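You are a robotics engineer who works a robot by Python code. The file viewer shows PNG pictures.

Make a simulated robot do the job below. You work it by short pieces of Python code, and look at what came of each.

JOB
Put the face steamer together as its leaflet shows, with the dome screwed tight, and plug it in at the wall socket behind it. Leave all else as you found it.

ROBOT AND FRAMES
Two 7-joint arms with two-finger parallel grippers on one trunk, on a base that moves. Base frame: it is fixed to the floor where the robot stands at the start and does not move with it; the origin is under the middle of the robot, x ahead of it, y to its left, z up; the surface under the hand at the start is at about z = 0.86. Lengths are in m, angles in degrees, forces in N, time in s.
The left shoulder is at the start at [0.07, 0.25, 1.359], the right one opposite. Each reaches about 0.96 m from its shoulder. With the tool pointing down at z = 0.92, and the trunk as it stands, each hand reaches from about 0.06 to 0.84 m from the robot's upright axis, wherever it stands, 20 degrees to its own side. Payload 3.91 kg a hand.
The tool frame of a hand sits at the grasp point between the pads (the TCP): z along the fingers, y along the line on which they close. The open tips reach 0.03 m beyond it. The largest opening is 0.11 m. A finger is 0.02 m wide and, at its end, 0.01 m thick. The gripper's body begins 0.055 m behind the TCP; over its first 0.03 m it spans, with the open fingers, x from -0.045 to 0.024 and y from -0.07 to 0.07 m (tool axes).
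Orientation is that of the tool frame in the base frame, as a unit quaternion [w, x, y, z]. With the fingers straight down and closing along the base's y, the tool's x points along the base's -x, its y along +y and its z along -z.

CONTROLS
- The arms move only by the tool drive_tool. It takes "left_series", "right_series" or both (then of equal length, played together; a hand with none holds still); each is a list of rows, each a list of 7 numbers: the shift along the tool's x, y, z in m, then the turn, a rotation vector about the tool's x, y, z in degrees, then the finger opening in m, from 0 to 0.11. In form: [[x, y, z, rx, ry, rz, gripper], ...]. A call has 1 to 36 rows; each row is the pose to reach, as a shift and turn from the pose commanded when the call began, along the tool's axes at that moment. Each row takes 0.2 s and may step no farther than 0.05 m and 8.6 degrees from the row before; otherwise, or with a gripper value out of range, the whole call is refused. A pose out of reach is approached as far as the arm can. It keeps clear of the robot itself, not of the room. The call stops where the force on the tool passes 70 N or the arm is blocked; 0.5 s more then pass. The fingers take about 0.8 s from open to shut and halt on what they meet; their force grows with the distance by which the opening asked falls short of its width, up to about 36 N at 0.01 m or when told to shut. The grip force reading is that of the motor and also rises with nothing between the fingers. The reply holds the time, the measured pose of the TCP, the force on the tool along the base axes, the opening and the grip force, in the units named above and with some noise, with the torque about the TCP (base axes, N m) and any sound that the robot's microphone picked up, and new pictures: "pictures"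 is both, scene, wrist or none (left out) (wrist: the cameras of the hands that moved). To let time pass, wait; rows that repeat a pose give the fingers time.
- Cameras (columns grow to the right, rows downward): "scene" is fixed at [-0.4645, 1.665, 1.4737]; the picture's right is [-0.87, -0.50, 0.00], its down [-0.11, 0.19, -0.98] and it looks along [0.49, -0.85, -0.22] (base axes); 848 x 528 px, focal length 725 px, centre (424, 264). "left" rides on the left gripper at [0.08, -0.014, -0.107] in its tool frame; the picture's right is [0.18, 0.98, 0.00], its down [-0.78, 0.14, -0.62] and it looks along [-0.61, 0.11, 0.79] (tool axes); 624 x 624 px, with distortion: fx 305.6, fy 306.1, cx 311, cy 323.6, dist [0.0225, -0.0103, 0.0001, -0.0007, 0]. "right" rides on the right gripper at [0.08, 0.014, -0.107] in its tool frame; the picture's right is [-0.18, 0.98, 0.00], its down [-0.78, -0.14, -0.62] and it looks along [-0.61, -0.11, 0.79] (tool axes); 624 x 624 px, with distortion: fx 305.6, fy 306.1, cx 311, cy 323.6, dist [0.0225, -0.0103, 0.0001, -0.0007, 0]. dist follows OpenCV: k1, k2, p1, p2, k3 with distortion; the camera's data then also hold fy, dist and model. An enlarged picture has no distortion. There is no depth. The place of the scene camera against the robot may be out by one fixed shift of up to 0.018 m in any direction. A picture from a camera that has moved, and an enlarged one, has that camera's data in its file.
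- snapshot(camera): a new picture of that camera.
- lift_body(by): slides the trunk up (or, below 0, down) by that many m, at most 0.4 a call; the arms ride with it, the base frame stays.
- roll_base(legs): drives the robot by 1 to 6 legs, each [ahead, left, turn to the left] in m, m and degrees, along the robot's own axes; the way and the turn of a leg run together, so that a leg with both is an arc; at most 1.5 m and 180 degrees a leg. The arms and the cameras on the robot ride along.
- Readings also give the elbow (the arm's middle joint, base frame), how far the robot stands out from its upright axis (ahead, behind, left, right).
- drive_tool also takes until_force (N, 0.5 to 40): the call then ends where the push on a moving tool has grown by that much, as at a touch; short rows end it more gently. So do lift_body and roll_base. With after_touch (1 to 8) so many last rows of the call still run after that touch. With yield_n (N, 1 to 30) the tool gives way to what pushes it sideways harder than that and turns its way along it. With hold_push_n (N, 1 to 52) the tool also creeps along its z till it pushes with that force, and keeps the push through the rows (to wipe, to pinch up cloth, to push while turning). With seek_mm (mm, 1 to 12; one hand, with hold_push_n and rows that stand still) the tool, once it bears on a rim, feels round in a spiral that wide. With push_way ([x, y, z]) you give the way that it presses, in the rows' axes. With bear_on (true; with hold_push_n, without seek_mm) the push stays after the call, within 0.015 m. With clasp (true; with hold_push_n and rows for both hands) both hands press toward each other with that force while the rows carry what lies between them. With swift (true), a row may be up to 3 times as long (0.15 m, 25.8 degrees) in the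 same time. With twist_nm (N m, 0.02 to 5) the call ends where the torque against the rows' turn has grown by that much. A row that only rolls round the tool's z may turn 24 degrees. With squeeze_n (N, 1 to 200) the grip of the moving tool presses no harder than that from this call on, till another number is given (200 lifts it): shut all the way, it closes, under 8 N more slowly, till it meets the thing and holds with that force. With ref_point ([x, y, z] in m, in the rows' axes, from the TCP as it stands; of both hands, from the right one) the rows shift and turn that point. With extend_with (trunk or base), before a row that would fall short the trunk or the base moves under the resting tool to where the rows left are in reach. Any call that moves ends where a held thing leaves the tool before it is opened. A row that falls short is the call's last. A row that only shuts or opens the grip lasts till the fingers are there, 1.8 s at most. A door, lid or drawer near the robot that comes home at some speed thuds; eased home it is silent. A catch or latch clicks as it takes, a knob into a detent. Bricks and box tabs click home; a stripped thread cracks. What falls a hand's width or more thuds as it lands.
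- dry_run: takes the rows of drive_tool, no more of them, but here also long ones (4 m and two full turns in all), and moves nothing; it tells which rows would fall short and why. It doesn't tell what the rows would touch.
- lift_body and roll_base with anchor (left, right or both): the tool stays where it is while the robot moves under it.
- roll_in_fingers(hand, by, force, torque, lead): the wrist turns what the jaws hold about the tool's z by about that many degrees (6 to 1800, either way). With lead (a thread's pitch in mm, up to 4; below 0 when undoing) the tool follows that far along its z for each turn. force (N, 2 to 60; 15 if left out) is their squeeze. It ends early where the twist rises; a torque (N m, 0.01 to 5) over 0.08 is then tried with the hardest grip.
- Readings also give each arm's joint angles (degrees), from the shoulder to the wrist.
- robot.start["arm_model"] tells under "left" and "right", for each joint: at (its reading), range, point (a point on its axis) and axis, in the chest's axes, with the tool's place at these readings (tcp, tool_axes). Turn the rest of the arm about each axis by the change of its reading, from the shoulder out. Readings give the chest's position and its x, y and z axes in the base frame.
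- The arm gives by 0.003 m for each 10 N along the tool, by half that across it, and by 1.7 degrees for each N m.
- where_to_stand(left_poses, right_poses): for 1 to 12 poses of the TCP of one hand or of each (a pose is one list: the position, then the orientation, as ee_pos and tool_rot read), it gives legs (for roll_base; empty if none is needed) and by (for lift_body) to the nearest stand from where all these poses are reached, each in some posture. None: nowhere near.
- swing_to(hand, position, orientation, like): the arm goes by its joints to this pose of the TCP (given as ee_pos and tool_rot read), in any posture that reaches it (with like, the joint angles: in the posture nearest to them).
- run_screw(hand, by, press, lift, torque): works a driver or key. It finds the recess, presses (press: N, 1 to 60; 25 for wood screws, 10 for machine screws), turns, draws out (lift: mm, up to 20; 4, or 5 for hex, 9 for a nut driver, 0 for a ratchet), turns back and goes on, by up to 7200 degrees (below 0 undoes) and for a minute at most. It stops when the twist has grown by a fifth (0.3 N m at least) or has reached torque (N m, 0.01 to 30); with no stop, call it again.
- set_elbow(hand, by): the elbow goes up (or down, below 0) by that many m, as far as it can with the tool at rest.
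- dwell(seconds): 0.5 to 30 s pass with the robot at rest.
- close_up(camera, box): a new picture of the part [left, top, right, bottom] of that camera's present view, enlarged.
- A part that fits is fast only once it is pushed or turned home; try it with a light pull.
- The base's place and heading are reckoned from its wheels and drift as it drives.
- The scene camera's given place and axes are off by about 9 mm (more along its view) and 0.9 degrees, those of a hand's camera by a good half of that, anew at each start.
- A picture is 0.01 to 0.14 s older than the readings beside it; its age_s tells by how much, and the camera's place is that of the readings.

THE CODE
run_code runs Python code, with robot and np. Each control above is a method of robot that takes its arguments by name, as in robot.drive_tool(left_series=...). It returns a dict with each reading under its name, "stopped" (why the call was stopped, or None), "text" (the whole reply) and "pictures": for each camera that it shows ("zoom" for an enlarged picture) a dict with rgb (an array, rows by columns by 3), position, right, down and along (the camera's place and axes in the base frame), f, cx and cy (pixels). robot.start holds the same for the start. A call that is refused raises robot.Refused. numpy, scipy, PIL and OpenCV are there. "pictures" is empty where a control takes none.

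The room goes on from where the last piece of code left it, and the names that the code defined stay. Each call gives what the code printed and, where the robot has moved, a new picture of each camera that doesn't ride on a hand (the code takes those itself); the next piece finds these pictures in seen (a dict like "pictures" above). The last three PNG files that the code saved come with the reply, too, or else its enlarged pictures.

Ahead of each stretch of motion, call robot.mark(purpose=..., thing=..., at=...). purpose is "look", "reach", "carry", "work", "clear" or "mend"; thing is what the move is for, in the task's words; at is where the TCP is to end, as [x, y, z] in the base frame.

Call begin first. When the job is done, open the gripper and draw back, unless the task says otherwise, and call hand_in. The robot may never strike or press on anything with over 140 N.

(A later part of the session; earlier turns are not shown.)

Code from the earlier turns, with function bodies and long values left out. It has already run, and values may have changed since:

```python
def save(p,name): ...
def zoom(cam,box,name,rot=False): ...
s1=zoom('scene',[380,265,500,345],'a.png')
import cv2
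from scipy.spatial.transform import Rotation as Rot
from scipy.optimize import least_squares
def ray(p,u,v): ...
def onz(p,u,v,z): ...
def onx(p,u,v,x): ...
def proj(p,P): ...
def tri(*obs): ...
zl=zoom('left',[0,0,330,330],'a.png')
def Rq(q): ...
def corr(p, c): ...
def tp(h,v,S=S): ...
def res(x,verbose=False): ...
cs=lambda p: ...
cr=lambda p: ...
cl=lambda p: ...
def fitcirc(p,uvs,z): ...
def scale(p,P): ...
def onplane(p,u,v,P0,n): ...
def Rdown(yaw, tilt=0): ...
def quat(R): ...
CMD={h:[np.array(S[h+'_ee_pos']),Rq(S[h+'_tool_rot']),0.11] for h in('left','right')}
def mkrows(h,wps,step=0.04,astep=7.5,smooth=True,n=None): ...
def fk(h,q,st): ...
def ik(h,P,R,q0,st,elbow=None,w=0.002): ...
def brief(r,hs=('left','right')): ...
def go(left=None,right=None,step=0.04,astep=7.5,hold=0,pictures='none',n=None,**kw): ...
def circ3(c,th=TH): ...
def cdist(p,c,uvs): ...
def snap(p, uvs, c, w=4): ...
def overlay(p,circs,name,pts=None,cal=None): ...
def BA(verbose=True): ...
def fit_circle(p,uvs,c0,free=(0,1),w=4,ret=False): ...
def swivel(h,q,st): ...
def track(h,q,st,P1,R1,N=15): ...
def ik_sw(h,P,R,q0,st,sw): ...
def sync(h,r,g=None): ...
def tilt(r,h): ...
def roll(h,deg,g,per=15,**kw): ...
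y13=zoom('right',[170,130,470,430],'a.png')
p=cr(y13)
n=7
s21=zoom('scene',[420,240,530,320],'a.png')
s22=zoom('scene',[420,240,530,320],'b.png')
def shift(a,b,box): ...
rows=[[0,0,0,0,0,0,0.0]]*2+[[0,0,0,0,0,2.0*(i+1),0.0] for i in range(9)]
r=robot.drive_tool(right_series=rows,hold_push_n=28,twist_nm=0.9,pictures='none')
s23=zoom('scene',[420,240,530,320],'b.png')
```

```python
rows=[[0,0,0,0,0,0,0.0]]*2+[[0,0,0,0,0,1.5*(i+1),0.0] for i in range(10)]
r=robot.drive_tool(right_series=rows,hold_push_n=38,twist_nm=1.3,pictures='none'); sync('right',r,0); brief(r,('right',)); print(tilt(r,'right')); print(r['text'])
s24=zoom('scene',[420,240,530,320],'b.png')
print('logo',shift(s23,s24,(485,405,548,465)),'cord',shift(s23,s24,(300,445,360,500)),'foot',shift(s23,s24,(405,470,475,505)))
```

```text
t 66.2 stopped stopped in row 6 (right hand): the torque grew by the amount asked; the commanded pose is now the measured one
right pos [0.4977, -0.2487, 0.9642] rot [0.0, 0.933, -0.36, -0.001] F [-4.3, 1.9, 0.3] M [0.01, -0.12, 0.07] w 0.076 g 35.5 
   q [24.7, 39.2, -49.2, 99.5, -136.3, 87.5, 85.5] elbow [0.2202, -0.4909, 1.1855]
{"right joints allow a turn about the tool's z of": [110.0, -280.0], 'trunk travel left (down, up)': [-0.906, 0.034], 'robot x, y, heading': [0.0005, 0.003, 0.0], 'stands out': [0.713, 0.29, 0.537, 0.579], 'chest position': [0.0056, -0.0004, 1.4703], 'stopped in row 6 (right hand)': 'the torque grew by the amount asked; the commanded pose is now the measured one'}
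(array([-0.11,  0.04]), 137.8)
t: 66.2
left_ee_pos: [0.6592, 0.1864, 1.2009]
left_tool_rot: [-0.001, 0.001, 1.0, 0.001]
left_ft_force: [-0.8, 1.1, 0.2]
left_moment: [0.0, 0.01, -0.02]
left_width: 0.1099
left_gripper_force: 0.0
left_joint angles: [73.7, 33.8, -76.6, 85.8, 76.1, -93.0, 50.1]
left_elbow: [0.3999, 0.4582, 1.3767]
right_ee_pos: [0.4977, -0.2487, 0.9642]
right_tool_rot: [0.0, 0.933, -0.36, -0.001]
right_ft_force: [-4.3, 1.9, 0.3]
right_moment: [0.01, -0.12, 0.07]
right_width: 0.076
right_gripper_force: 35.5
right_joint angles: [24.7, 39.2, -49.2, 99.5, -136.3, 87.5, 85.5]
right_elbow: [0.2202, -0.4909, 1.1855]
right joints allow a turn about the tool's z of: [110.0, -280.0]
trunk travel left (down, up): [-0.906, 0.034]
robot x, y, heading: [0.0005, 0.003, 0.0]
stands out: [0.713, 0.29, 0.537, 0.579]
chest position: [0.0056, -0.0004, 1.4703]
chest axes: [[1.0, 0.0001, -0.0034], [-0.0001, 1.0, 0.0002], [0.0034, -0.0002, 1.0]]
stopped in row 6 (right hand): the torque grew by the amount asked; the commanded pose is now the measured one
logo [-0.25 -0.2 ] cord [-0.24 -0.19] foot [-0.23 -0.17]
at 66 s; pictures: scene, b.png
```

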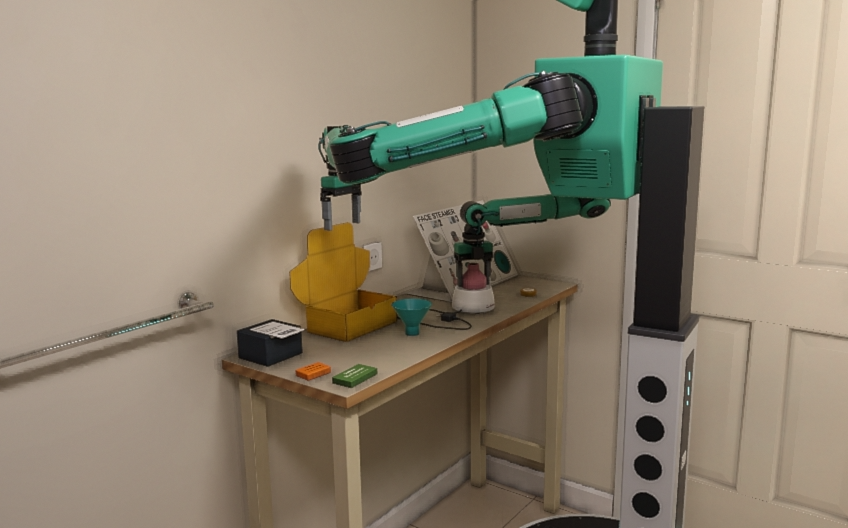

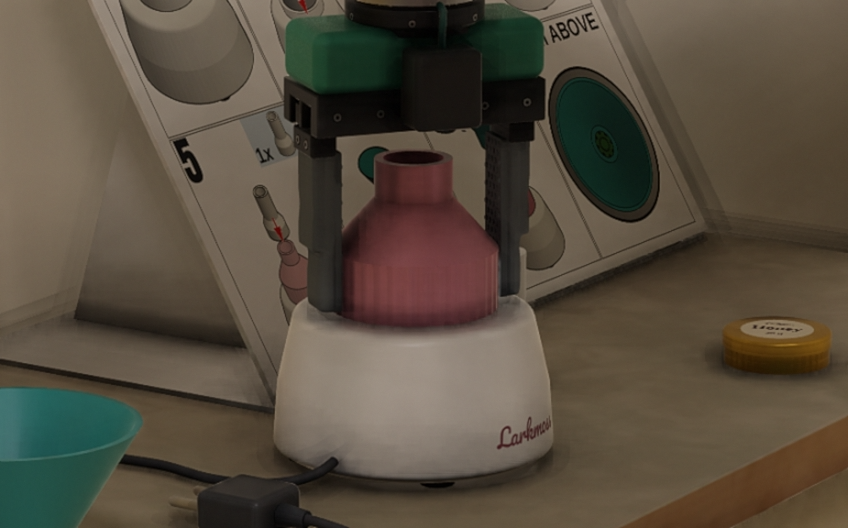

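```python
P=CMD['right'][0]; Rn=CMD['right'][1]
robot.mark(purpose='clear',thing='pink dome',at=[float(P[0]),float(P[1]),1.045])
r=go(right=[(P,Rn,0.095)])
r=go(right=[(P+[0,0,0.035],Rdown(132),0.095),(P+[0.002,-0.008,0.082],Rdown(115),0.09)],step=0.035)
y14=zoom('right',[190,130,450,390],'c.png'); st14=r
s25=zoom('scene',[420,240,530,320],'b.png')
Rn=Rdown(86)
robot.mark(purpose='reach',thing='white neck',at=[0.5182,-0.3772,0.928])
r=go(right=[([0.513,-0.35,1.035],Rdown(92),0.065),([0.5182,-0.3772,0.97],Rn,0.052)],step=0.035)
print(tilt(r,'right'))
y15=zoom('right',[220,150,420,350],'a.png'); st15=r
```

```text
t 67.0 stopped None
right pos [0.5013, -0.2498, 0.9619] rot [0.0, 0.932, -0.361, 0.0] F [0.2, -0.1, 0.1] M [0.02, 0.0, 0.02] w 0.0953 g 0.0 
   q [24.7, 39.1, -49.2, 99.2, -136.4, 87.2, 85.3] elbow [0.2202, -0.4909, 1.1855]
{"right joints allow a turn about the tool's z of": [110.0, -280.0], 'trunk travel left (down, up)': [-0.906, 0.034], 'robot x, y, heading': [0.0005, 0.0029, 0.0], 'stands out': [0.712, 0.29, 0.537, 0.578], 'chest position': [0.0063, -0.0005, 1.4708]}
t 68.2 stopped None
right pos [0.5008, -0.2578, 1.0433] rot [-0.002, 0.842, -0.54, 0.001] F [0.2, -0.1, 0.7] M [-0.02, 0.03, 0.0] w 0.0897 g 0.1 
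   q [25.0, 40.3, -40.9, 108.2, -133.4, 98.4, 108.5] elbow [0.2156, -0.4983, 1.1928]
{"right joints allow a turn about the tool's z of": [90.0, -300.0], 'trunk travel left (down, up)': [-0.906, 0.034], 'robot x, y, heading': [0.0004, 0.0029, 0.0], 'stands out': [0.712, 0.29, 0.537, 0.586], 'chest position': [0.006, -0.0005, 1.4708]}
t 70.3 stopped None
right pos [0.5167, -0.3767, 0.9679] rot [-0.001, -0.681, 0.732, -0.002] F [-0.2, -0.4, 0.0] M [-0.03, 0.01, 0.03] w 0.0517 g 0.0 
   q [17.1, 44.0, -32.0, 94.2, -134.3, 86.8, 119.8] elbow [0.1754, -0.5205, 1.1924]
{"right joints allow a turn about the tool's z of": [80.0, -310.0], 'trunk travel left (down, up)': [-0.906, 0.034], 'robot x, y, heading': [0.0004, 0.0029, 0.0], 'stands out': [0.712, 0.29, 0.537, 0.608], 'chest position': [0.0061, -0.001, 1.4709]}
(array([ 0.07, -0.25]), 85.9)
at 70 s; pictures: scene, c.png, b.png, a.png
```

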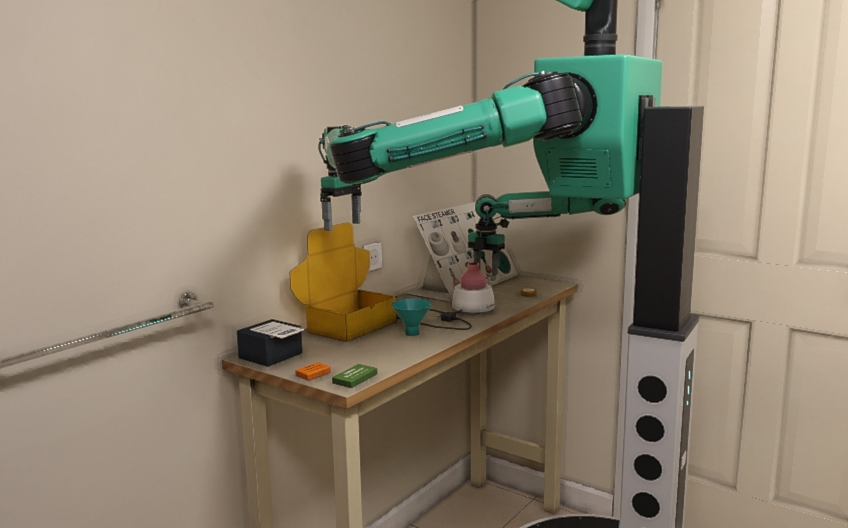

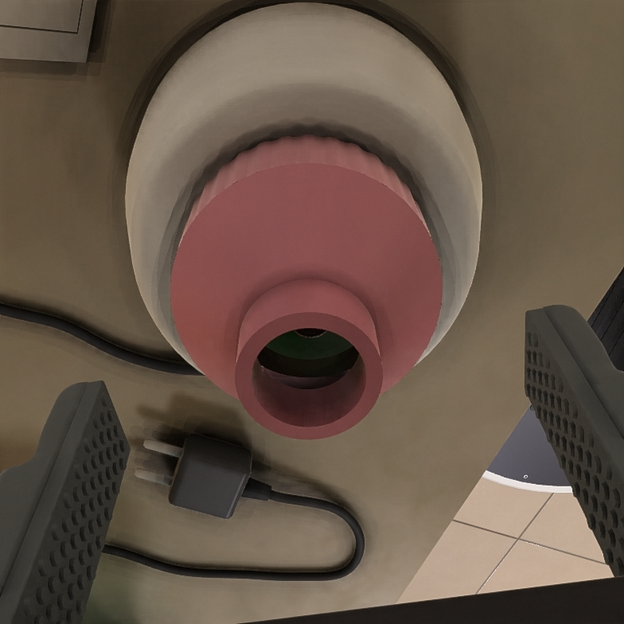

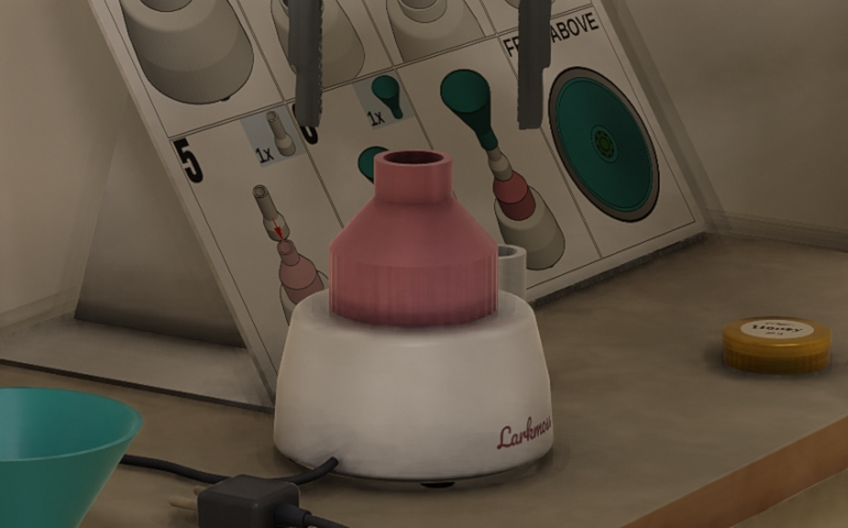

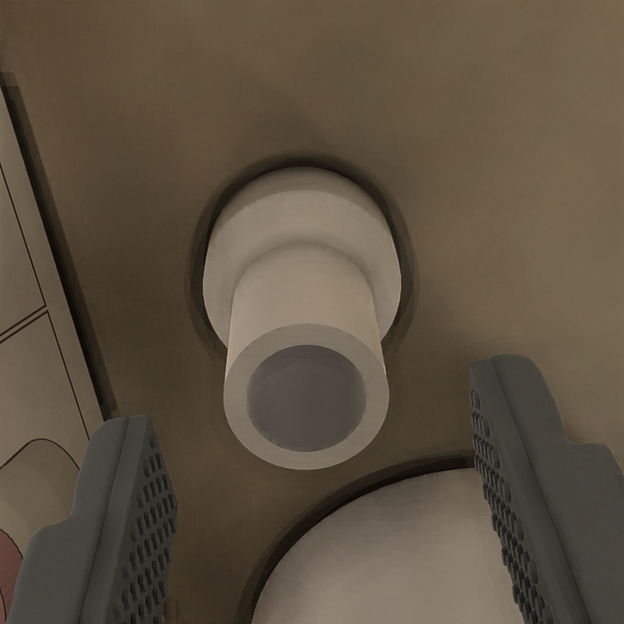

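```python
p=cr(y15)
nt=fit_circle(p,[(223,398),(389,395),(305,323),(306,470),(247,345),(365,344),(248,450),(366,449)],[0.5182,-0.3772,0.9253,0.0149],(0,1,2),w=3)
nt2=fit_circle(p,[(223,398),(389,395),(305,323),(306,470),(247,345),(365,344),(248,450),(366,449)],[0.5182,-0.3772,0.9253,0.0149],(0,1,3),w=3)
nb=fit_circle(p,[(302,167),(250,181),(355,180),(222,210),(385,212)],[*nt2[:2],0.86,0.022],(0,3),w=3)
nm=fit_circle(p,[(302,191),(250,204),(355,204),(203,280),(401,278),(215,325),(392,322)],[*nt2[:2],0.875,0.022],(2,3),w=3)
nc=fit_circle(p,[(302,243),(265,253),(340,252),(240,275),(366,275)],[*nt2[:2],0.89,0.0149],(2,),w=0)
p2=cr(y14)
sp=fit_circle(p2,[(235,376),(383,372),(308,312),(309,440),(258,329),(360,328),(258,422),(362,420)],[0.498,-0.249,1.0,0.0178],(0,1,2),w=3)
spb=fit_circle(p2,[(308,279),(270,290),(348,289),(245,315),(372,312)],[*sp[:2],0.98,0.0178],(2,),w=0)
overlay(p,[nt2,nb,nm,nc],'a.png')
overlay(cs(s25),[sp,spb,nt2],'b.png')
```

```text
fit [ 0.5178 -0.3764  0.9262  0.0149] res [-0.1  0.2 -0.5  0.   0.6 -0.  -0.1 -0.1]
  fit [ 0.518  -0.3759  0.9253  0.015 ] res [-0.1  0.2 -0.5  0.   0.6 -0.  -0.1 -0.1]
  fit [ 0.5182 -0.3759  0.86    0.0218] res [ 0.1 -0.2  0.   0.2  0. ]
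  fit [ 0.518  -0.3759  0.8762  0.0219] res [-0.1 -0.4  0.4 -0.6  1.2 -0.9  0.5]
  fit [ 0.518  -0.3759  0.8873  0.0149] res [ 0.8 -0.   0.2 -2.2 -1.7]
  fit [ 0.4981 -0.2498  1.0002  0.0178] res [ 0.2  0.2 -0.1 -0.6 -0.1 -0.   0.1  0.2]
  fit [ 0.4981 -0.2498  0.9821  0.0178] res [ 0.4  0.9 -0.8 -0.2 -2.7]
at 70 s; pictures: a.png, b.png
```

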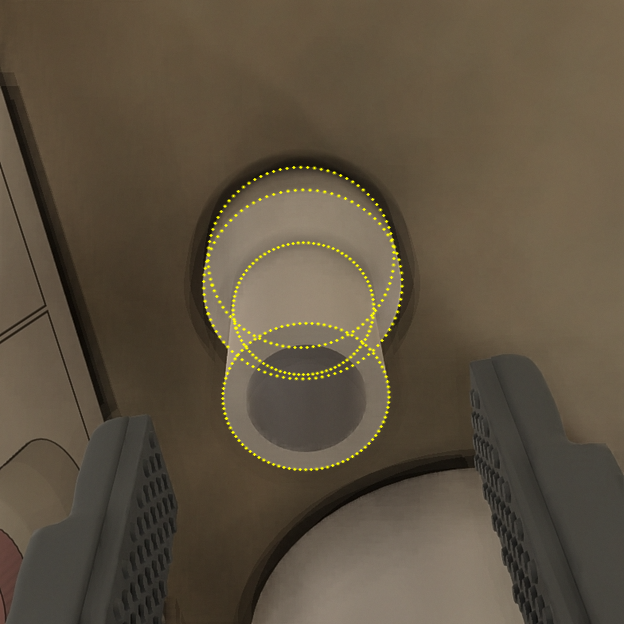

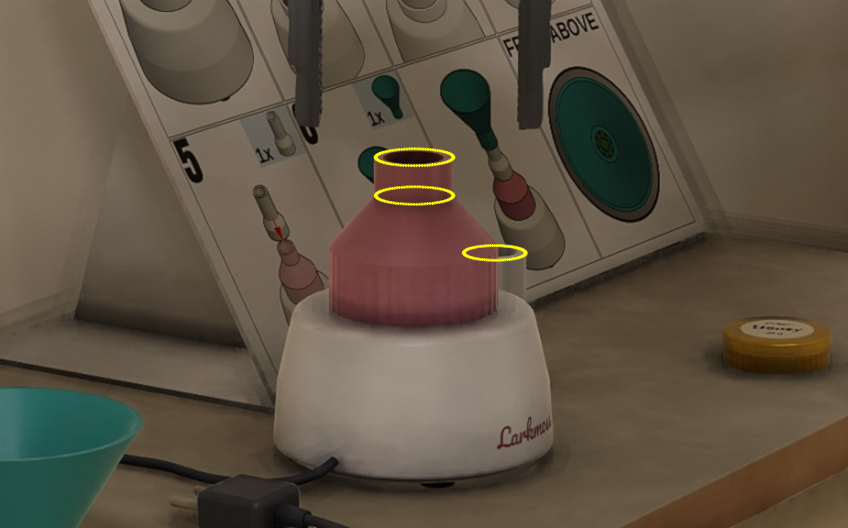

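```python
Pn=np.array([0.5190,-0.3768,0.9225])
r=go(right=[(Pn,Rn,0.046)],step=0.02)
print(tilt(r,'right'))
r=go(right=[(Pn,Rn,0.0)],squeeze_n=200)
print(tilt(r,'right'))
st16=r
y16=zoom('right',[220,200,420,400],'a.png')
```

```text
t 71.8 stopped None
right pos [0.5193, -0.376, 0.9202] rot [0.0, -0.681, 0.733, -0.001] F [0.4, -0.9, 0.0] M [-0.02, -0.01, 0.01] w 0.0458 g 0.0 
   q [16.7, 41.3, -33.7, 87.3, -136.3, 81.4, 117.1] elbow [0.1753, -0.5063, 1.1792]
{"right joints allow a turn about the tool's z of": [80.0, -300.0], 'trunk travel left (down, up)': [-0.906, 0.034], 'robot x, y, heading': [0.0004, 0.0029, 0.0], 'stands out': [0.712, 0.29, 0.537, 0.592], 'chest position': [0.0062, -0.0009, 1.4708]}
(array([ 0.08, -0.08]), 85.8)
t 72.4 stopped None
right pos [0.5189, -0.376, 0.9207] rot [0.0, -0.681, 0.733, 0.001] F [0.6, 0.6, 0.6] M [-0.03, 0.02, 0.0] w 0.029 g 36.6 
   q [16.7, 41.3, -33.7, 87.4, -136.2, 81.5, 117.1] elbow [0.1753, -0.5063, 1.1792]
{"right joints allow a turn about the tool's z of": [80.0, -300.0], 'trunk travel left (down, up)': [-0.906, 0.034], 'robot x, y, heading': [0.0004, 0.0029, 0.0], 'stands out': [0.712, 0.29, 0.537, 0.592], 'chest position': [0.006, -0.0009, 1.4709]}
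(array([-0.08,  0.08]), 85.8)
at 72 s; pictures: scene, a.png
```

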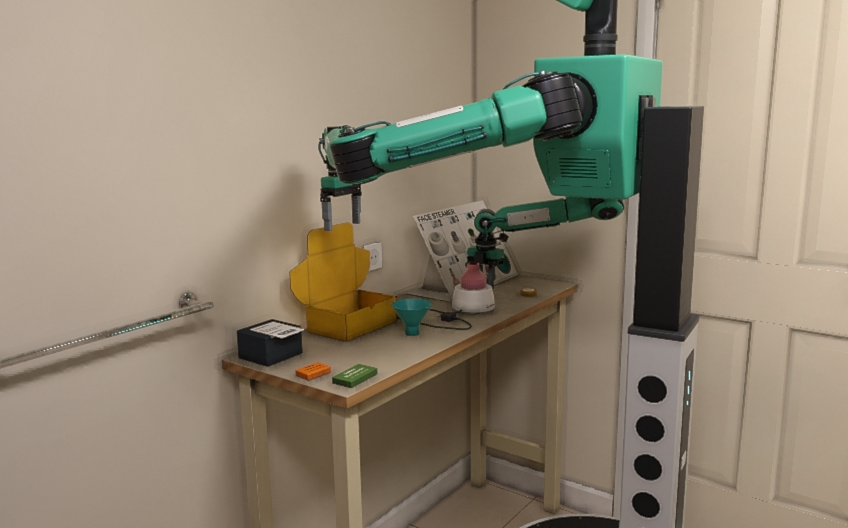

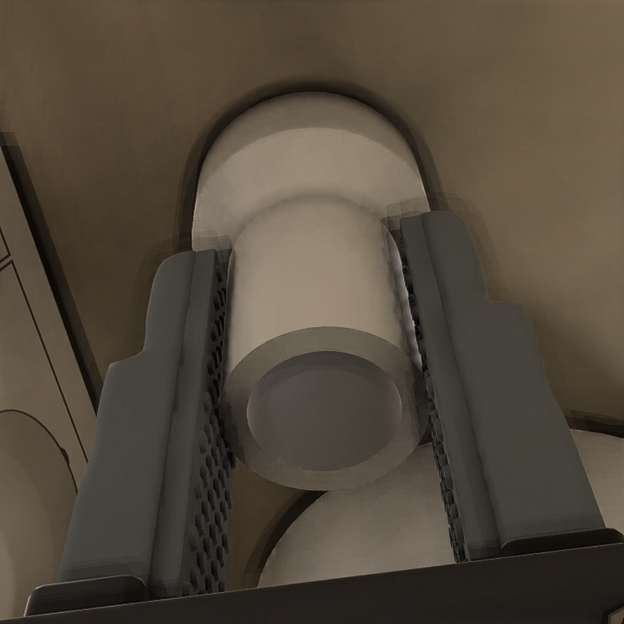

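```python
Ph=np.array([0.4975,-0.2495,1.070])
robot.mark(purpose='carry',thing='white neck',at=[0.498,-0.2495,1.044])
r=go(right=[([0.517,-0.372,0.99],Rn,0),([0.51,-0.33,1.078],Rn,0),(Ph+[0.002,-0.014,0.012],Rn,0),(Ph,Rn,0)],step=0.034)
print(tilt(r,'right'))
st17=r
y17=zoom('right',[220,170,420,370],'a.png')
s26=zoom('scene',[425,225,525,295],'b.png')
```

```text
t 74.6 stopped None
right pos [0.501, -0.2471, 1.0694] rot [0.001, -0.681, 0.733, -0.001] F [0.4, 0.4, -0.5] M [-0.03, 0.03, -0.01] w 0.0289 g 36.0 
   q [26.3, 39.0, -39.9, 110.1, -133.0, 102.4, 138.7] elbow [0.226, -0.494, 1.194]
{"right joints allow a turn about the tool's z of": [50.0, -330.0], 'trunk travel left (down, up)': [-0.906, 0.034], 'robot x, y, heading': [0.0004, 0.0029, 0.0], 'stands out': [0.712, 0.29, 0.537, 0.578], 'chest position': [0.0057, -0.0008, 1.4712]}
(array([ 0.16, -0.01]), 85.8)
at 75 s; pictures: scene, a.png, b.png
```

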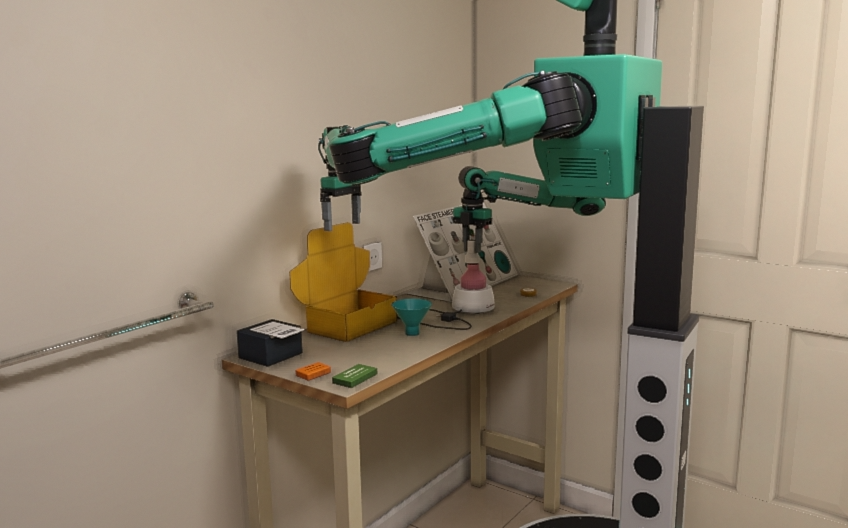

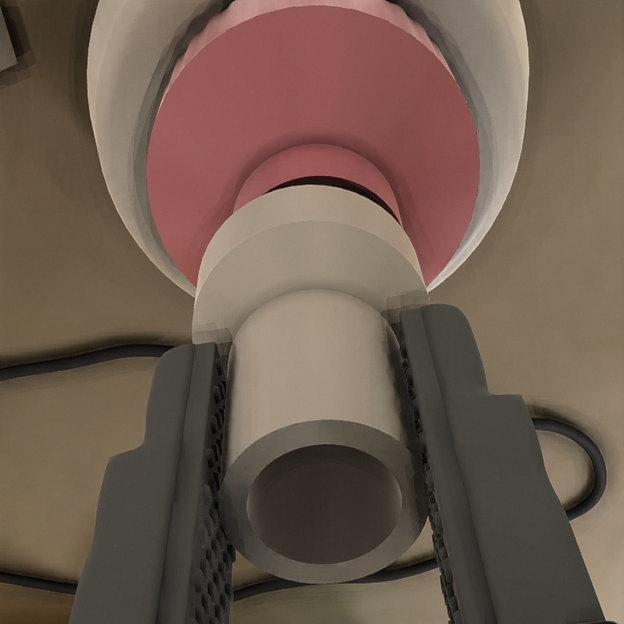

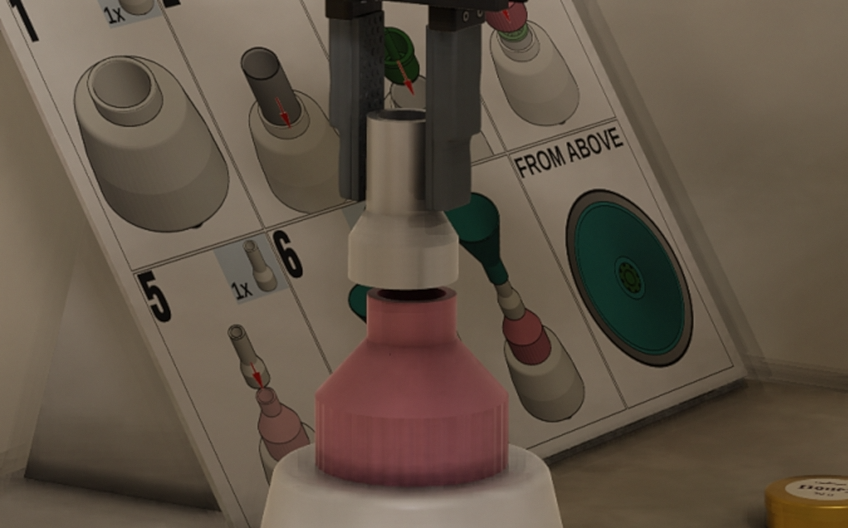

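```python
p=cr(y17); dz=1.0694-0.9205
a=fit_circle(p,[(310,184),(260,196),(365,195),(225,222),(398,222)],[0.501,-0.247,0.86+dz,0.0218],(0,1),w=3)
b=fit_circle(p,[(320,419),(265,436),(380,434),(320,583),(255,561),(395,558)],[0.501,-0.247,0.9253+dz,0.015],(0,1,2),w=3)
b2=fit_circle(p,[(312,221),(260,233),(365,232),(215,272),(410,270)],[0.501,-0.247,0.8762+dz,0.0219],(0,1),w=0)
c=fit_circle(p,[(315,176),(285,181),(350,180),(375,192),(393,212)],[0.498,-0.2498,1.0002,0.0178],(0,1),w=3)
d=fit_circle(p,[(310,6),(230,27),(400,30),(147,180),(479,175),(165,258),(455,255),(170,88),(455,88)],[0.498,-0.2498,0.9586,0.0386],(0,1,2),w=3)
overlay(p,[a,b,c,d],'a.png')
overlay(cs(s26),[a,b,c,d],'b.png')
```

```text
fit [ 0.502  -0.2479  1.0089  0.0218] res [-0.3  0.3 -0.5  0.1  0.6]
  fit [ 0.5012 -0.2466  1.0721  0.015 ] res [ 0.   0.4 -0.4  0.  -0.4  0.4]
  fit [ 0.5019 -0.2475  1.0251  0.0219] res [-1.2 -0.2 -0.2  3.7  3.3]
  fit [ 0.4999 -0.25    1.0002  0.0178] res [ 0.1  0.4 -0.4 -1.1  1.7]
  fit [ 0.5001 -0.2506  0.9611  0.0386] res [ 0.3  0.3 -0.7  2.2 -0.1 -1.1  0.3 -0.6  0.2]
at 75 s; pictures: a.png, b.png
```

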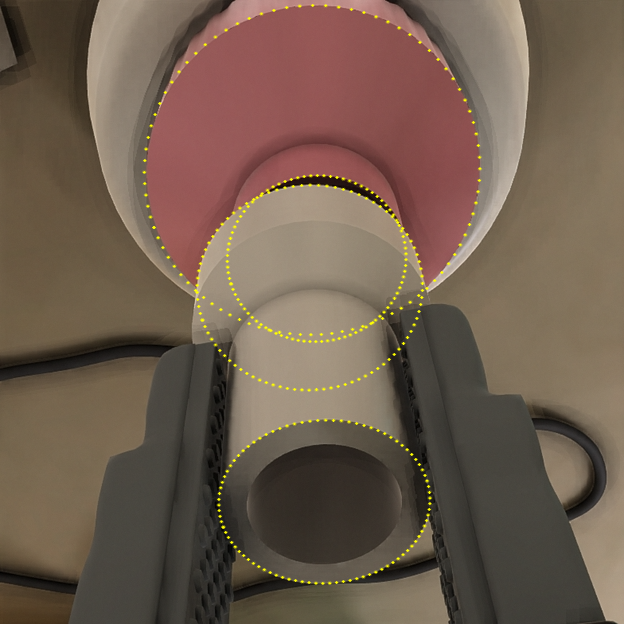

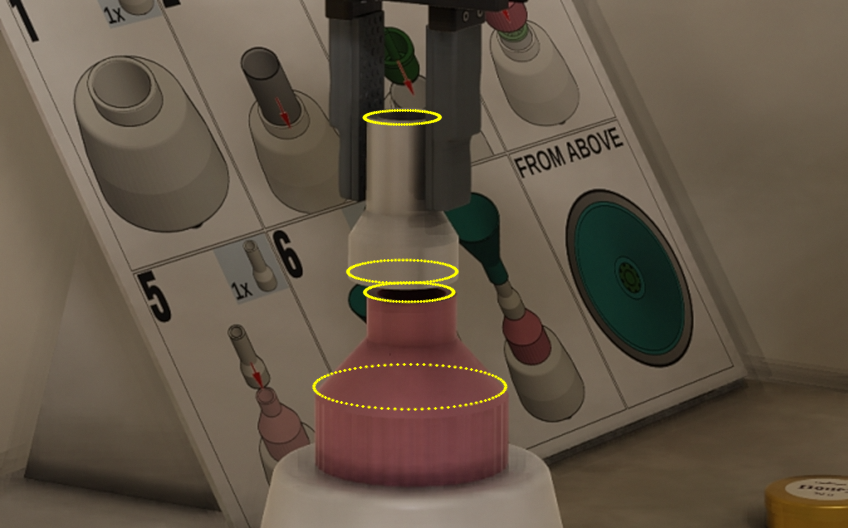

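```python
P=CMD['right'][0]+[-0.002,-0.0033,-0.004]
r=go(right=[(P,Rn,0)],step=0.003)
print(tilt(r,'right'))
st18=r
y18=zoom('right',[220,170,420,370],'a.png')
s27=zoom('scene',[425,225,525,295],'b.png')
```

```text
t 75.4 stopped None
right pos [0.4989, -0.2508, 1.0642] rot [0.001, -0.681, 0.733, -0.001] F [0.3, -0.3, -0.6] M [0.0, 0.0, 0.03] w 0.0289 g 35.7 
   q [25.7, 39.5, -39.8, 110.0, -133.1, 101.7, 138.3] elbow [0.2224, -0.4923, 1.1933]
{"right joints allow a turn about the tool's z of": [50.0, -330.0], 'trunk travel left (down, up)': [-0.906, 0.034], 'robot x, y, heading': [0.0004, 0.0029, 0.0], 'stands out': [0.712, 0.29, 0.537, 0.582], 'chest position': [0.0054, -0.0009, 1.4712]}
(array([ 0.16, -0.01]), 85.8)
at 75 s; pictures: scene, a.png, b.png
```

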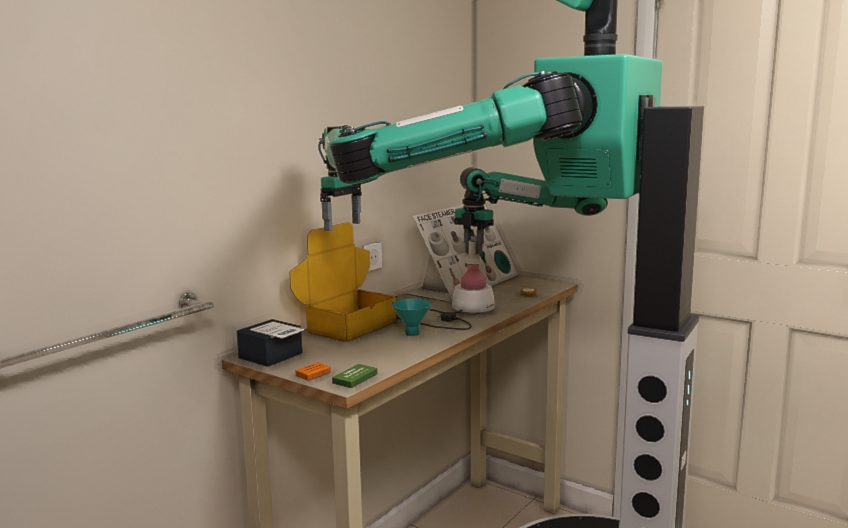

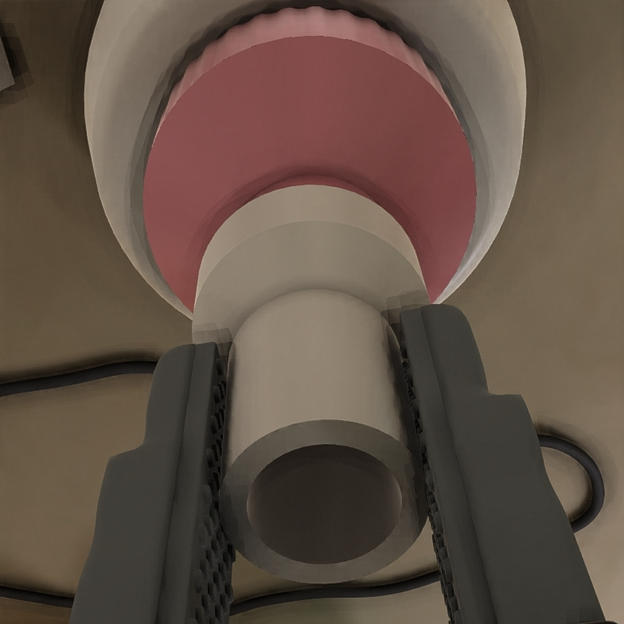

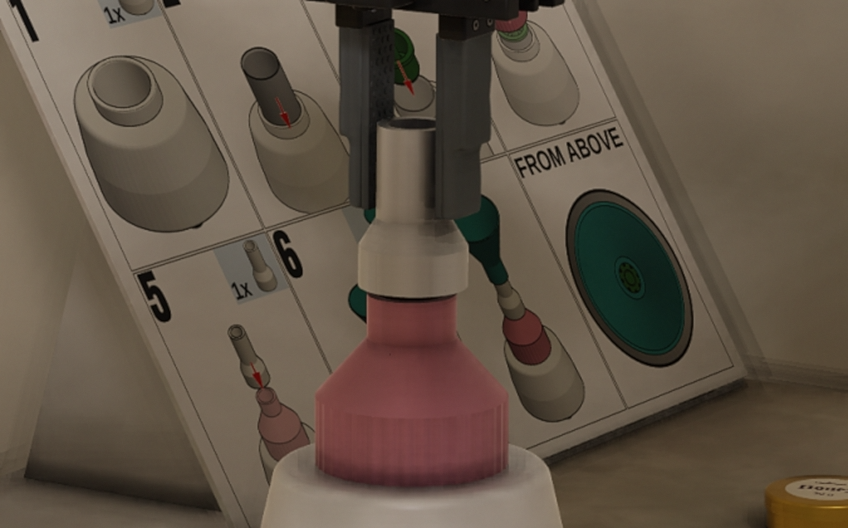

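```python
robot.mark(purpose='work',thing='white neck',at=[0.499,-0.2505,1.045])
r=robot.drive_tool(right_series=[[0,0,0,0,0,0,0.0]]*4,hold_push_n=22,seek_mm=3,pictures='none'); sync('right',r,0); brief(r,('right',)); print(tilt(r,'right'))
st19=r
y19=zoom('right',[220,170,420,370],'a.png')
s28=zoom('scene',[425,225,525,295],'b.png')
```

```text
t 78.9 stopped stopped in row 4 (right hand): it sank and bears again, or is held from two sides; the commanded pose is now the measured one
right pos [0.4981, -0.2505, 1.0454] rot [0.0, -0.68, 0.733, 0.001] F [-1.4, 1.7, 3.0] M [0.01, -0.02, 0.02] w 0.0289 g 36.3 
   q [24.9, 39.0, -40.6, 108.1, -134.1, 99.7, 137.5] elbow [0.2194, -0.4904, 1.1878]
{"right joints allow a turn about the tool's z of": [60.0, -330.0], 'the right tool went since the first touch': [0.0005, 0.0007, -0.0007], 'trunk travel left (down, up)': [-0.907, 0.033], 'robot x, y, heading': [0.0004, 0.0029, 0.0], 'stands out': [0.713, 0.29, 0.537, 0.578], 'chest position': [0.0053, -0.0006, 1.4709], 'heard': 'snap', 'stopped in row 4 (right hand)': 'it sank and bears again, or is held from two sides; the commanded pose is now the measured one'}
(array([-0.08,  0.08]), 85.7)
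at 79 s; pictures: scene, a.png, b.png
```

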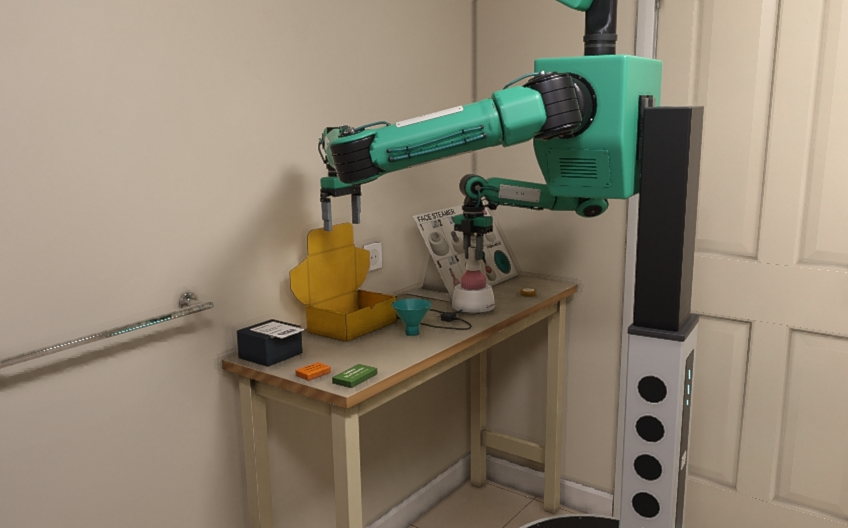

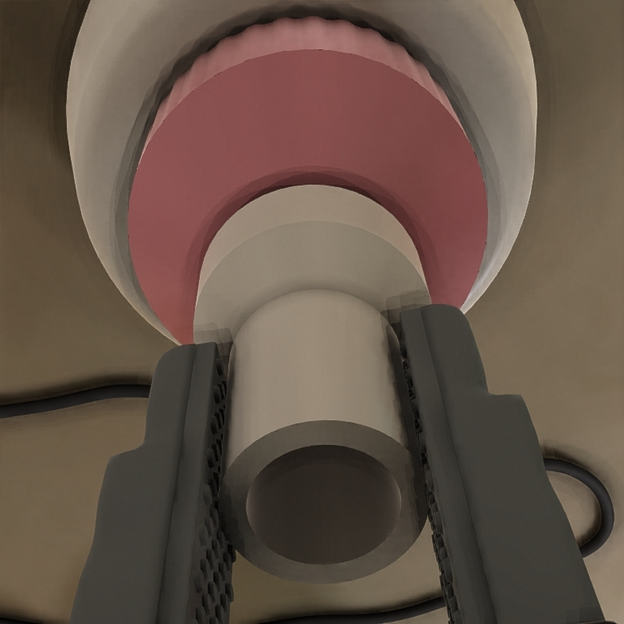

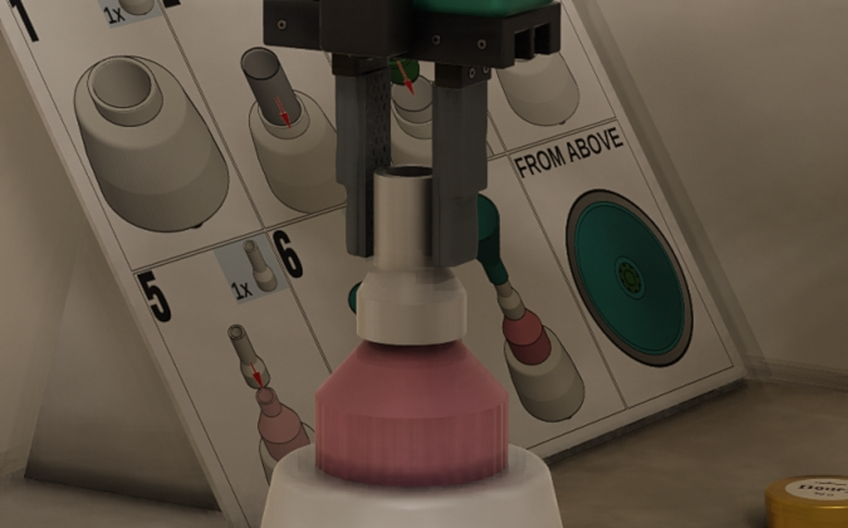

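```python
s29=zoom('scene',[375,285,465,345],'c.png')
def multi_fit(obs,c0,free):
    c0=np.array(c0,float); free=list(free)
    def f(x):
        c=c0.copy(); c[free]=x; return np.concatenate([cdist(p,c,uv) for p,uv in obs])
    s=least_squares(f,c0[free],x_scale=0.001,loss='soft_l1'); c=c0.copy(); c[free]=s.x
    print('  fit',c,'res',s.fun.round(1)); return c
fr=multi_fit([(cl(zl),[(38,2),(100,78),(180,138),(255,157),(320,135),(362,80),(378,10)]),(cs(s1),[(103,261),(373,258),(238,221),(238,296),(150,231),(330,230)])],[0.533,0.055,0.945,0.056],(0,1,2,3))
fb=[fr[0],fr[1],0.86,0.019]; fn=[fr[0],fr[1],0.885,0.019]
overlay(cs(s29),[fr,fb,fn],'a.png'); overlay(cl(zl),[fr,fb,fn],'b.png')
```

```text
fit [0.5359 0.05   0.9439 0.0561] res [ 0.4  0.9 -0.1 -0.7 -0.7 -0.4  2.2  2.  -0.5 -0.8 -0.6 -1.   0.1]
at 79 s; pictures: c.png, a.png, b.png
```

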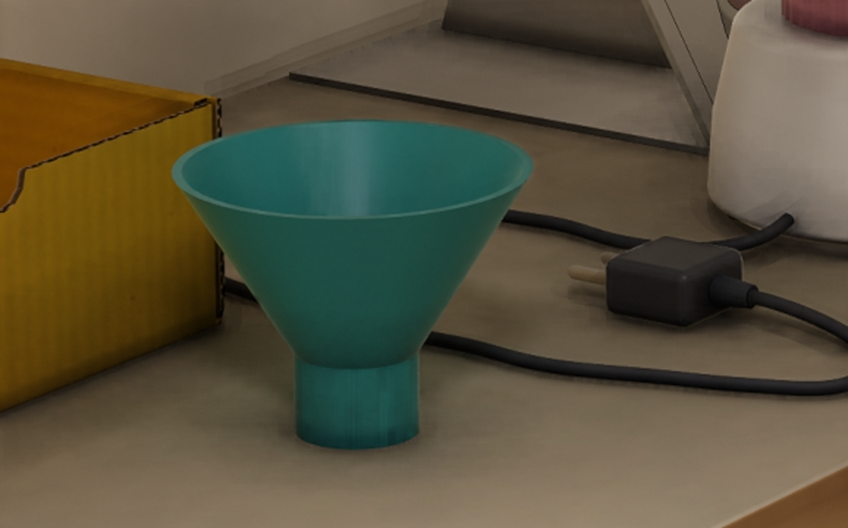

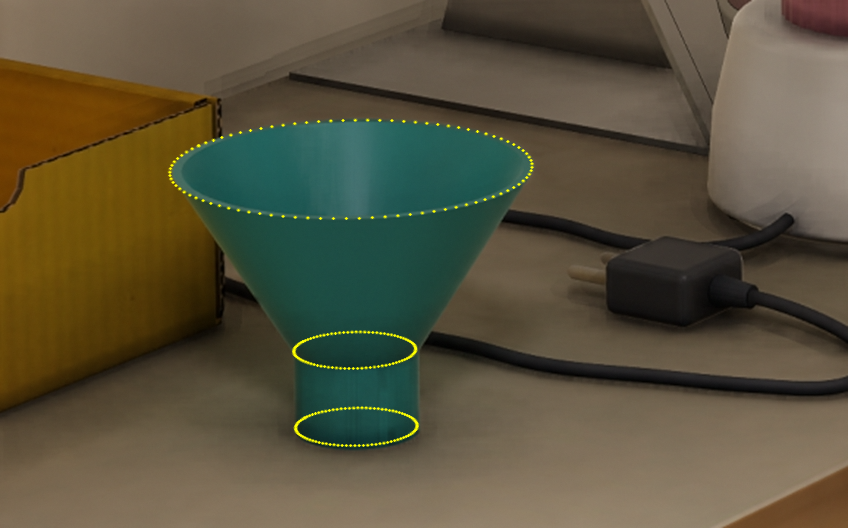

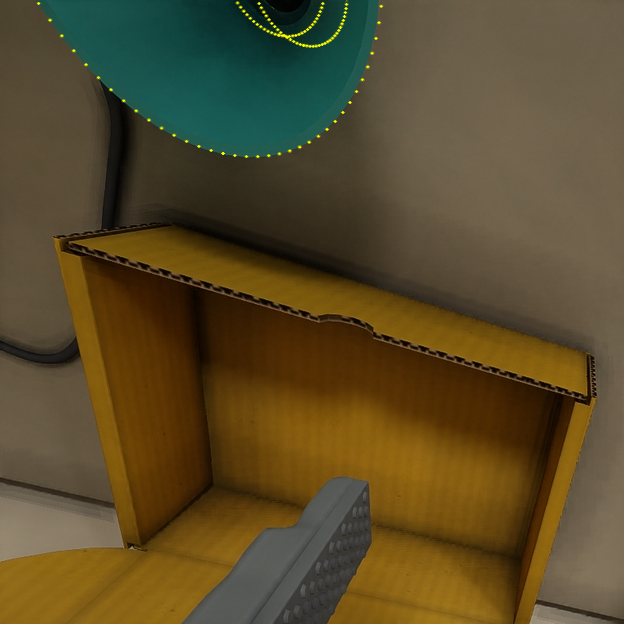

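```python
for P in ([0.54,-0.44,1.10],[0.50,-0.44,1.09],[0.46,-0.42,1.09],[0.53,-0.45,1.06]):
    o=track('right',st19['right_joint angles'],st19,P,Rn); print(P,o[-1][0].round(0),o[-1][2][3])
Rf=Rot.from_euler('x',-32,degrees=True).as_matrix()@Rdown(0); print(Rf)
Fc=np.array([0.535,0.050,0.944])
Pf=Fc+[0,0.054,0]+Rf[:,2]*0.005; print(Pf)
q=st19['left_joint angles']
for P,R in ((Pf-Rf[:,2]*0.06,Rf),(Pf,Rf),(Pf+[0,0,0.2],Rf),([0.499,-0.25+0.0513,1.135],Rf),([0.499,-0.25+0.0513,1.10],Rf),([0.499,-0.12,1.18],Rf),([0.49,-0.108,0.95],Rdown(-7,28)),([0.49,-0.108,0.89],Rdown(-7,28)),([0.76,-0.16,1.02],Rdown(-6,28))):
    o=track('left',q,st19,P,R); q=o[-1][0]; print(np.round(P,3),q.round(0),round(o[-1][1],4),o[-1][2][3],o[-1][2][5])
```

```text
[0.54, -0.44, 1.1] [  27.   54.  -30.   97. -121.   96.  117.] [ 0.1938 -0.5695  1.2646]
[0.5, -0.44, 1.09] [  20.   59.  -28.  104. -120.   92.  120.] [ 0.1599 -0.5868  1.2747]
[0.46, -0.42, 1.09] [  14.   62.  -27.  112. -119.   91.  125.] [ 0.1352 -0.5981  1.285 ]
[0.53, -0.45, 1.06] [  23.   55.  -31.   95. -122.   90.  116.] [ 0.1798 -0.5707  1.2586]
[[-1.      0.      0.    ]
 [ 0.      0.848  -0.5299]
 [ 0.     -0.5299 -0.848 ]]
[0.535  0.1014 0.9398]
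[0.535 0.133 0.991] [ 44.  41. -73.  92.  80. -54.  39.] 0.0 [0.2927 0.4973 1.2476] [0.5349 0.2338 1.1518]
[0.535 0.101 0.94 ] [ 42.  35. -75.  85.  78. -50.  38.] 0.0 [0.2997 0.4622 1.2203] [0.5349 0.202  1.1009]
[0.535 0.101 1.14 ] [ 54.  42. -69. 106.  82. -65.  54.] 0.0 [0.3239 0.5065 1.2964] [0.5349 0.202  1.3009]
[ 0.499 -0.199  1.135] [ 58.   4. -78.  89.  64. -66.  78.] 0.0 [0.4104 0.2599 1.2598] [ 0.4989 -0.098   1.2961]
[ 0.499 -0.199  1.1  ] [ 55.   4. -79.  86.  62. -63.  76.] 0.0 [0.4012 0.259  1.2456] [ 0.4989 -0.098   1.2611]
[ 0.499 -0.12   1.18 ] [ 60.  15. -74. 101.  68. -70.  78.] 0.0 [0.4107 0.3349 1.2777] [ 0.4989 -0.0193  1.3411]
[ 0.49  -0.108  0.95 ] [  52.    4. -101.   85.   23.  -74.   90.] 0.0 [0.3817 0.2586 1.2193] [ 0.4014 -0.0971  1.1177]
[ 0.49  -0.108  0.89 ] [  48.    2. -103.   76.   20.  -67.   90.] 0.0 [0.3632 0.2436 1.1981] [ 0.4014 -0.0971  1.0577]
[ 0.76 -0.16  1.02] [ 65. -23. -90.  17.  52. -49.  47.] 0.007 [0.3959 0.0756 1.3167] [ 0.665  -0.1449  1.1894]
at 79 s; pictures: none, as the robot has not moved
```

```python
sync('left',st19,0.11)
P=CMD['right'][0]
robot.mark(purpose='clear',thing='white neck',at=[0.55,-0.43,1.10])
r=go(right=[(P,CMD['right'][1],0.055)])
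robot.mark(purpose='reach',thing='teal mask',at=list(map(float,Pf)))
Ppre=Pf-Rf[:,2]*0.055
r=go(right=[(P+[0,0,0.055],Rn,0.06),(P+[0.012,-0.05,0.066],Rn,0.06),([0.55,-0.43,1.10],Rn,0.06)],
     left=[(Pf-Rf[:,2]*0.12+[0.02,0,0.01],Rot.from_euler('x',-27,degrees=True).as_matrix()@Rdown(0),0.05),(Ppre,Rf,0.034)],step=0.03)
st20=r
print(Rot.from_matrix(Rq(r['left_tool_rot'])@Rf.T).as_rotvec(degrees=True))
pl2=robot.snapshot(camera='left')['pictures']['left']; save(pl2,'a.png')
s30=zoom('scene',[360,240,480,345],'b.png')
```

```text
t 79.7 stopped None
right pos [0.4996, -0.2514, 1.0441] rot [0.0, -0.68, 0.733, 0.001] F [0.6, -0.7, 0.6] M [0.0, -0.03, 0.03] w 0.0554 g 0.1 
   q [24.9, 38.9, -40.6, 107.9, -134.2, 99.6, 137.4] elbow [0.2194, -0.4904, 1.1878]
{"right joints allow a turn about the tool's z of": [60.0, -330.0], 'trunk travel left (down, up)': [-0.907, 0.033], 'robot x, y, heading': [0.0004, 0.0029, 0.0], 'stands out': [0.712, 0.29, 0.537, 0.578], 'chest position': [0.0054, -0.0007, 1.4712]}
t 82.6 stopped None
left pos [0.5353, 0.1334, 0.9859] rot [0.0, 0.001, 0.961, -0.275] F [0.8, -0.4, -0.3] M [-0.01, 0.03, 0.02] w 0.0341 g 0.1 
   q [42.9, 40.9, -72.5, 92.3, 79.4, -53.8, 39.3] elbow [0.288, 0.4966, 1.2449]
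right pos [0.5532, -0.4292, 1.097] rot [-0.001, -0.684, 0.729, 0.001] F [-0.3, 0.3, -0.2] M [-0.01, 0.0, -0.04] w 0.0601 g 0.1 
   q [30.1, 54.4, -34.1, 96.5, -120.0, 94.4, 118.5] elbow [0.2075, -0.5702, 1.2737]
{"left joints allow a turn about the tool's z of": [210.0, -130.0], "right joints allow a turn about the tool's z of": [70.0, -290.0], 'trunk travel left (down, up)': [-0.907, 0.033], 'robot x, y, heading': [0.0004, 0.0029, 0.0], 'stands out': [0.611, 0.29, 0.579, 0.654], 'chest position': [0.0049, -0.0003, 1.4723]}
[ 0.062  -0.0316 -0.1102]
at 83 s; pictures: scene, a.png, b.png
```

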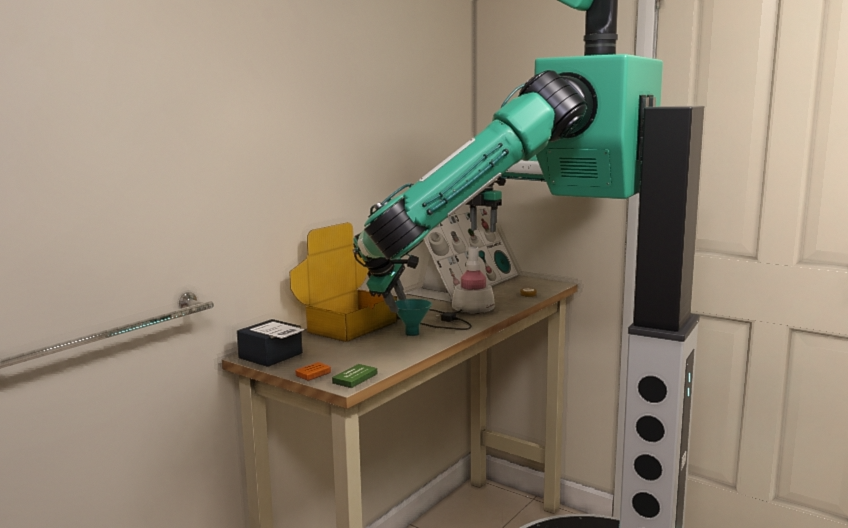

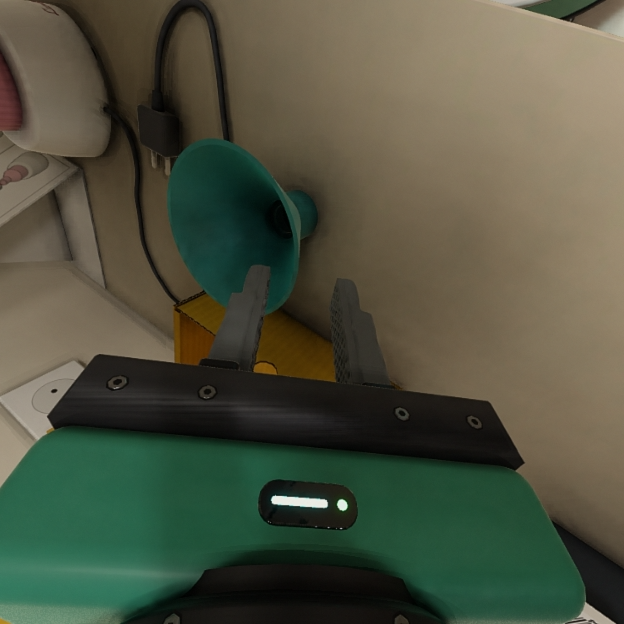

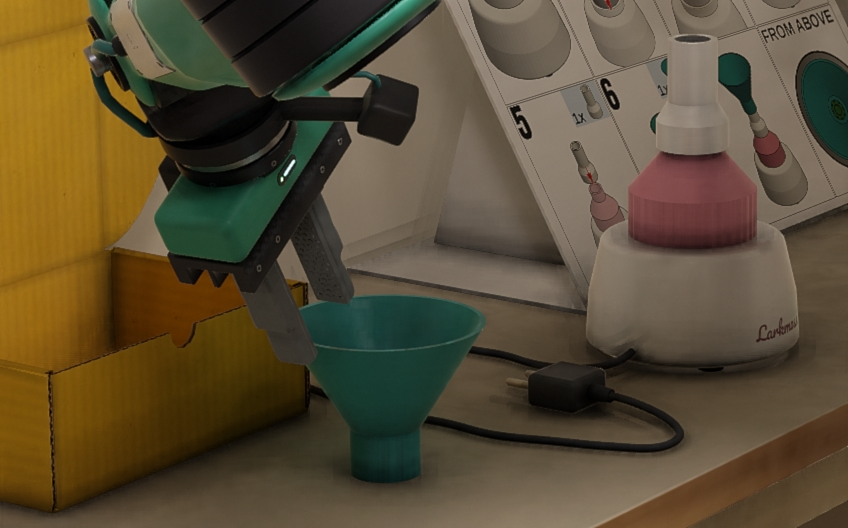

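```python
x1=zoom('left',[150,125,370,345],'a.png')
x2=zoom('left',[60,70,200,210],'b.png')
x3=zoom('left',[0,270,200,470],'c.png')
```

```text
at 83 s; pictures: a.png, b.png, c.png
```

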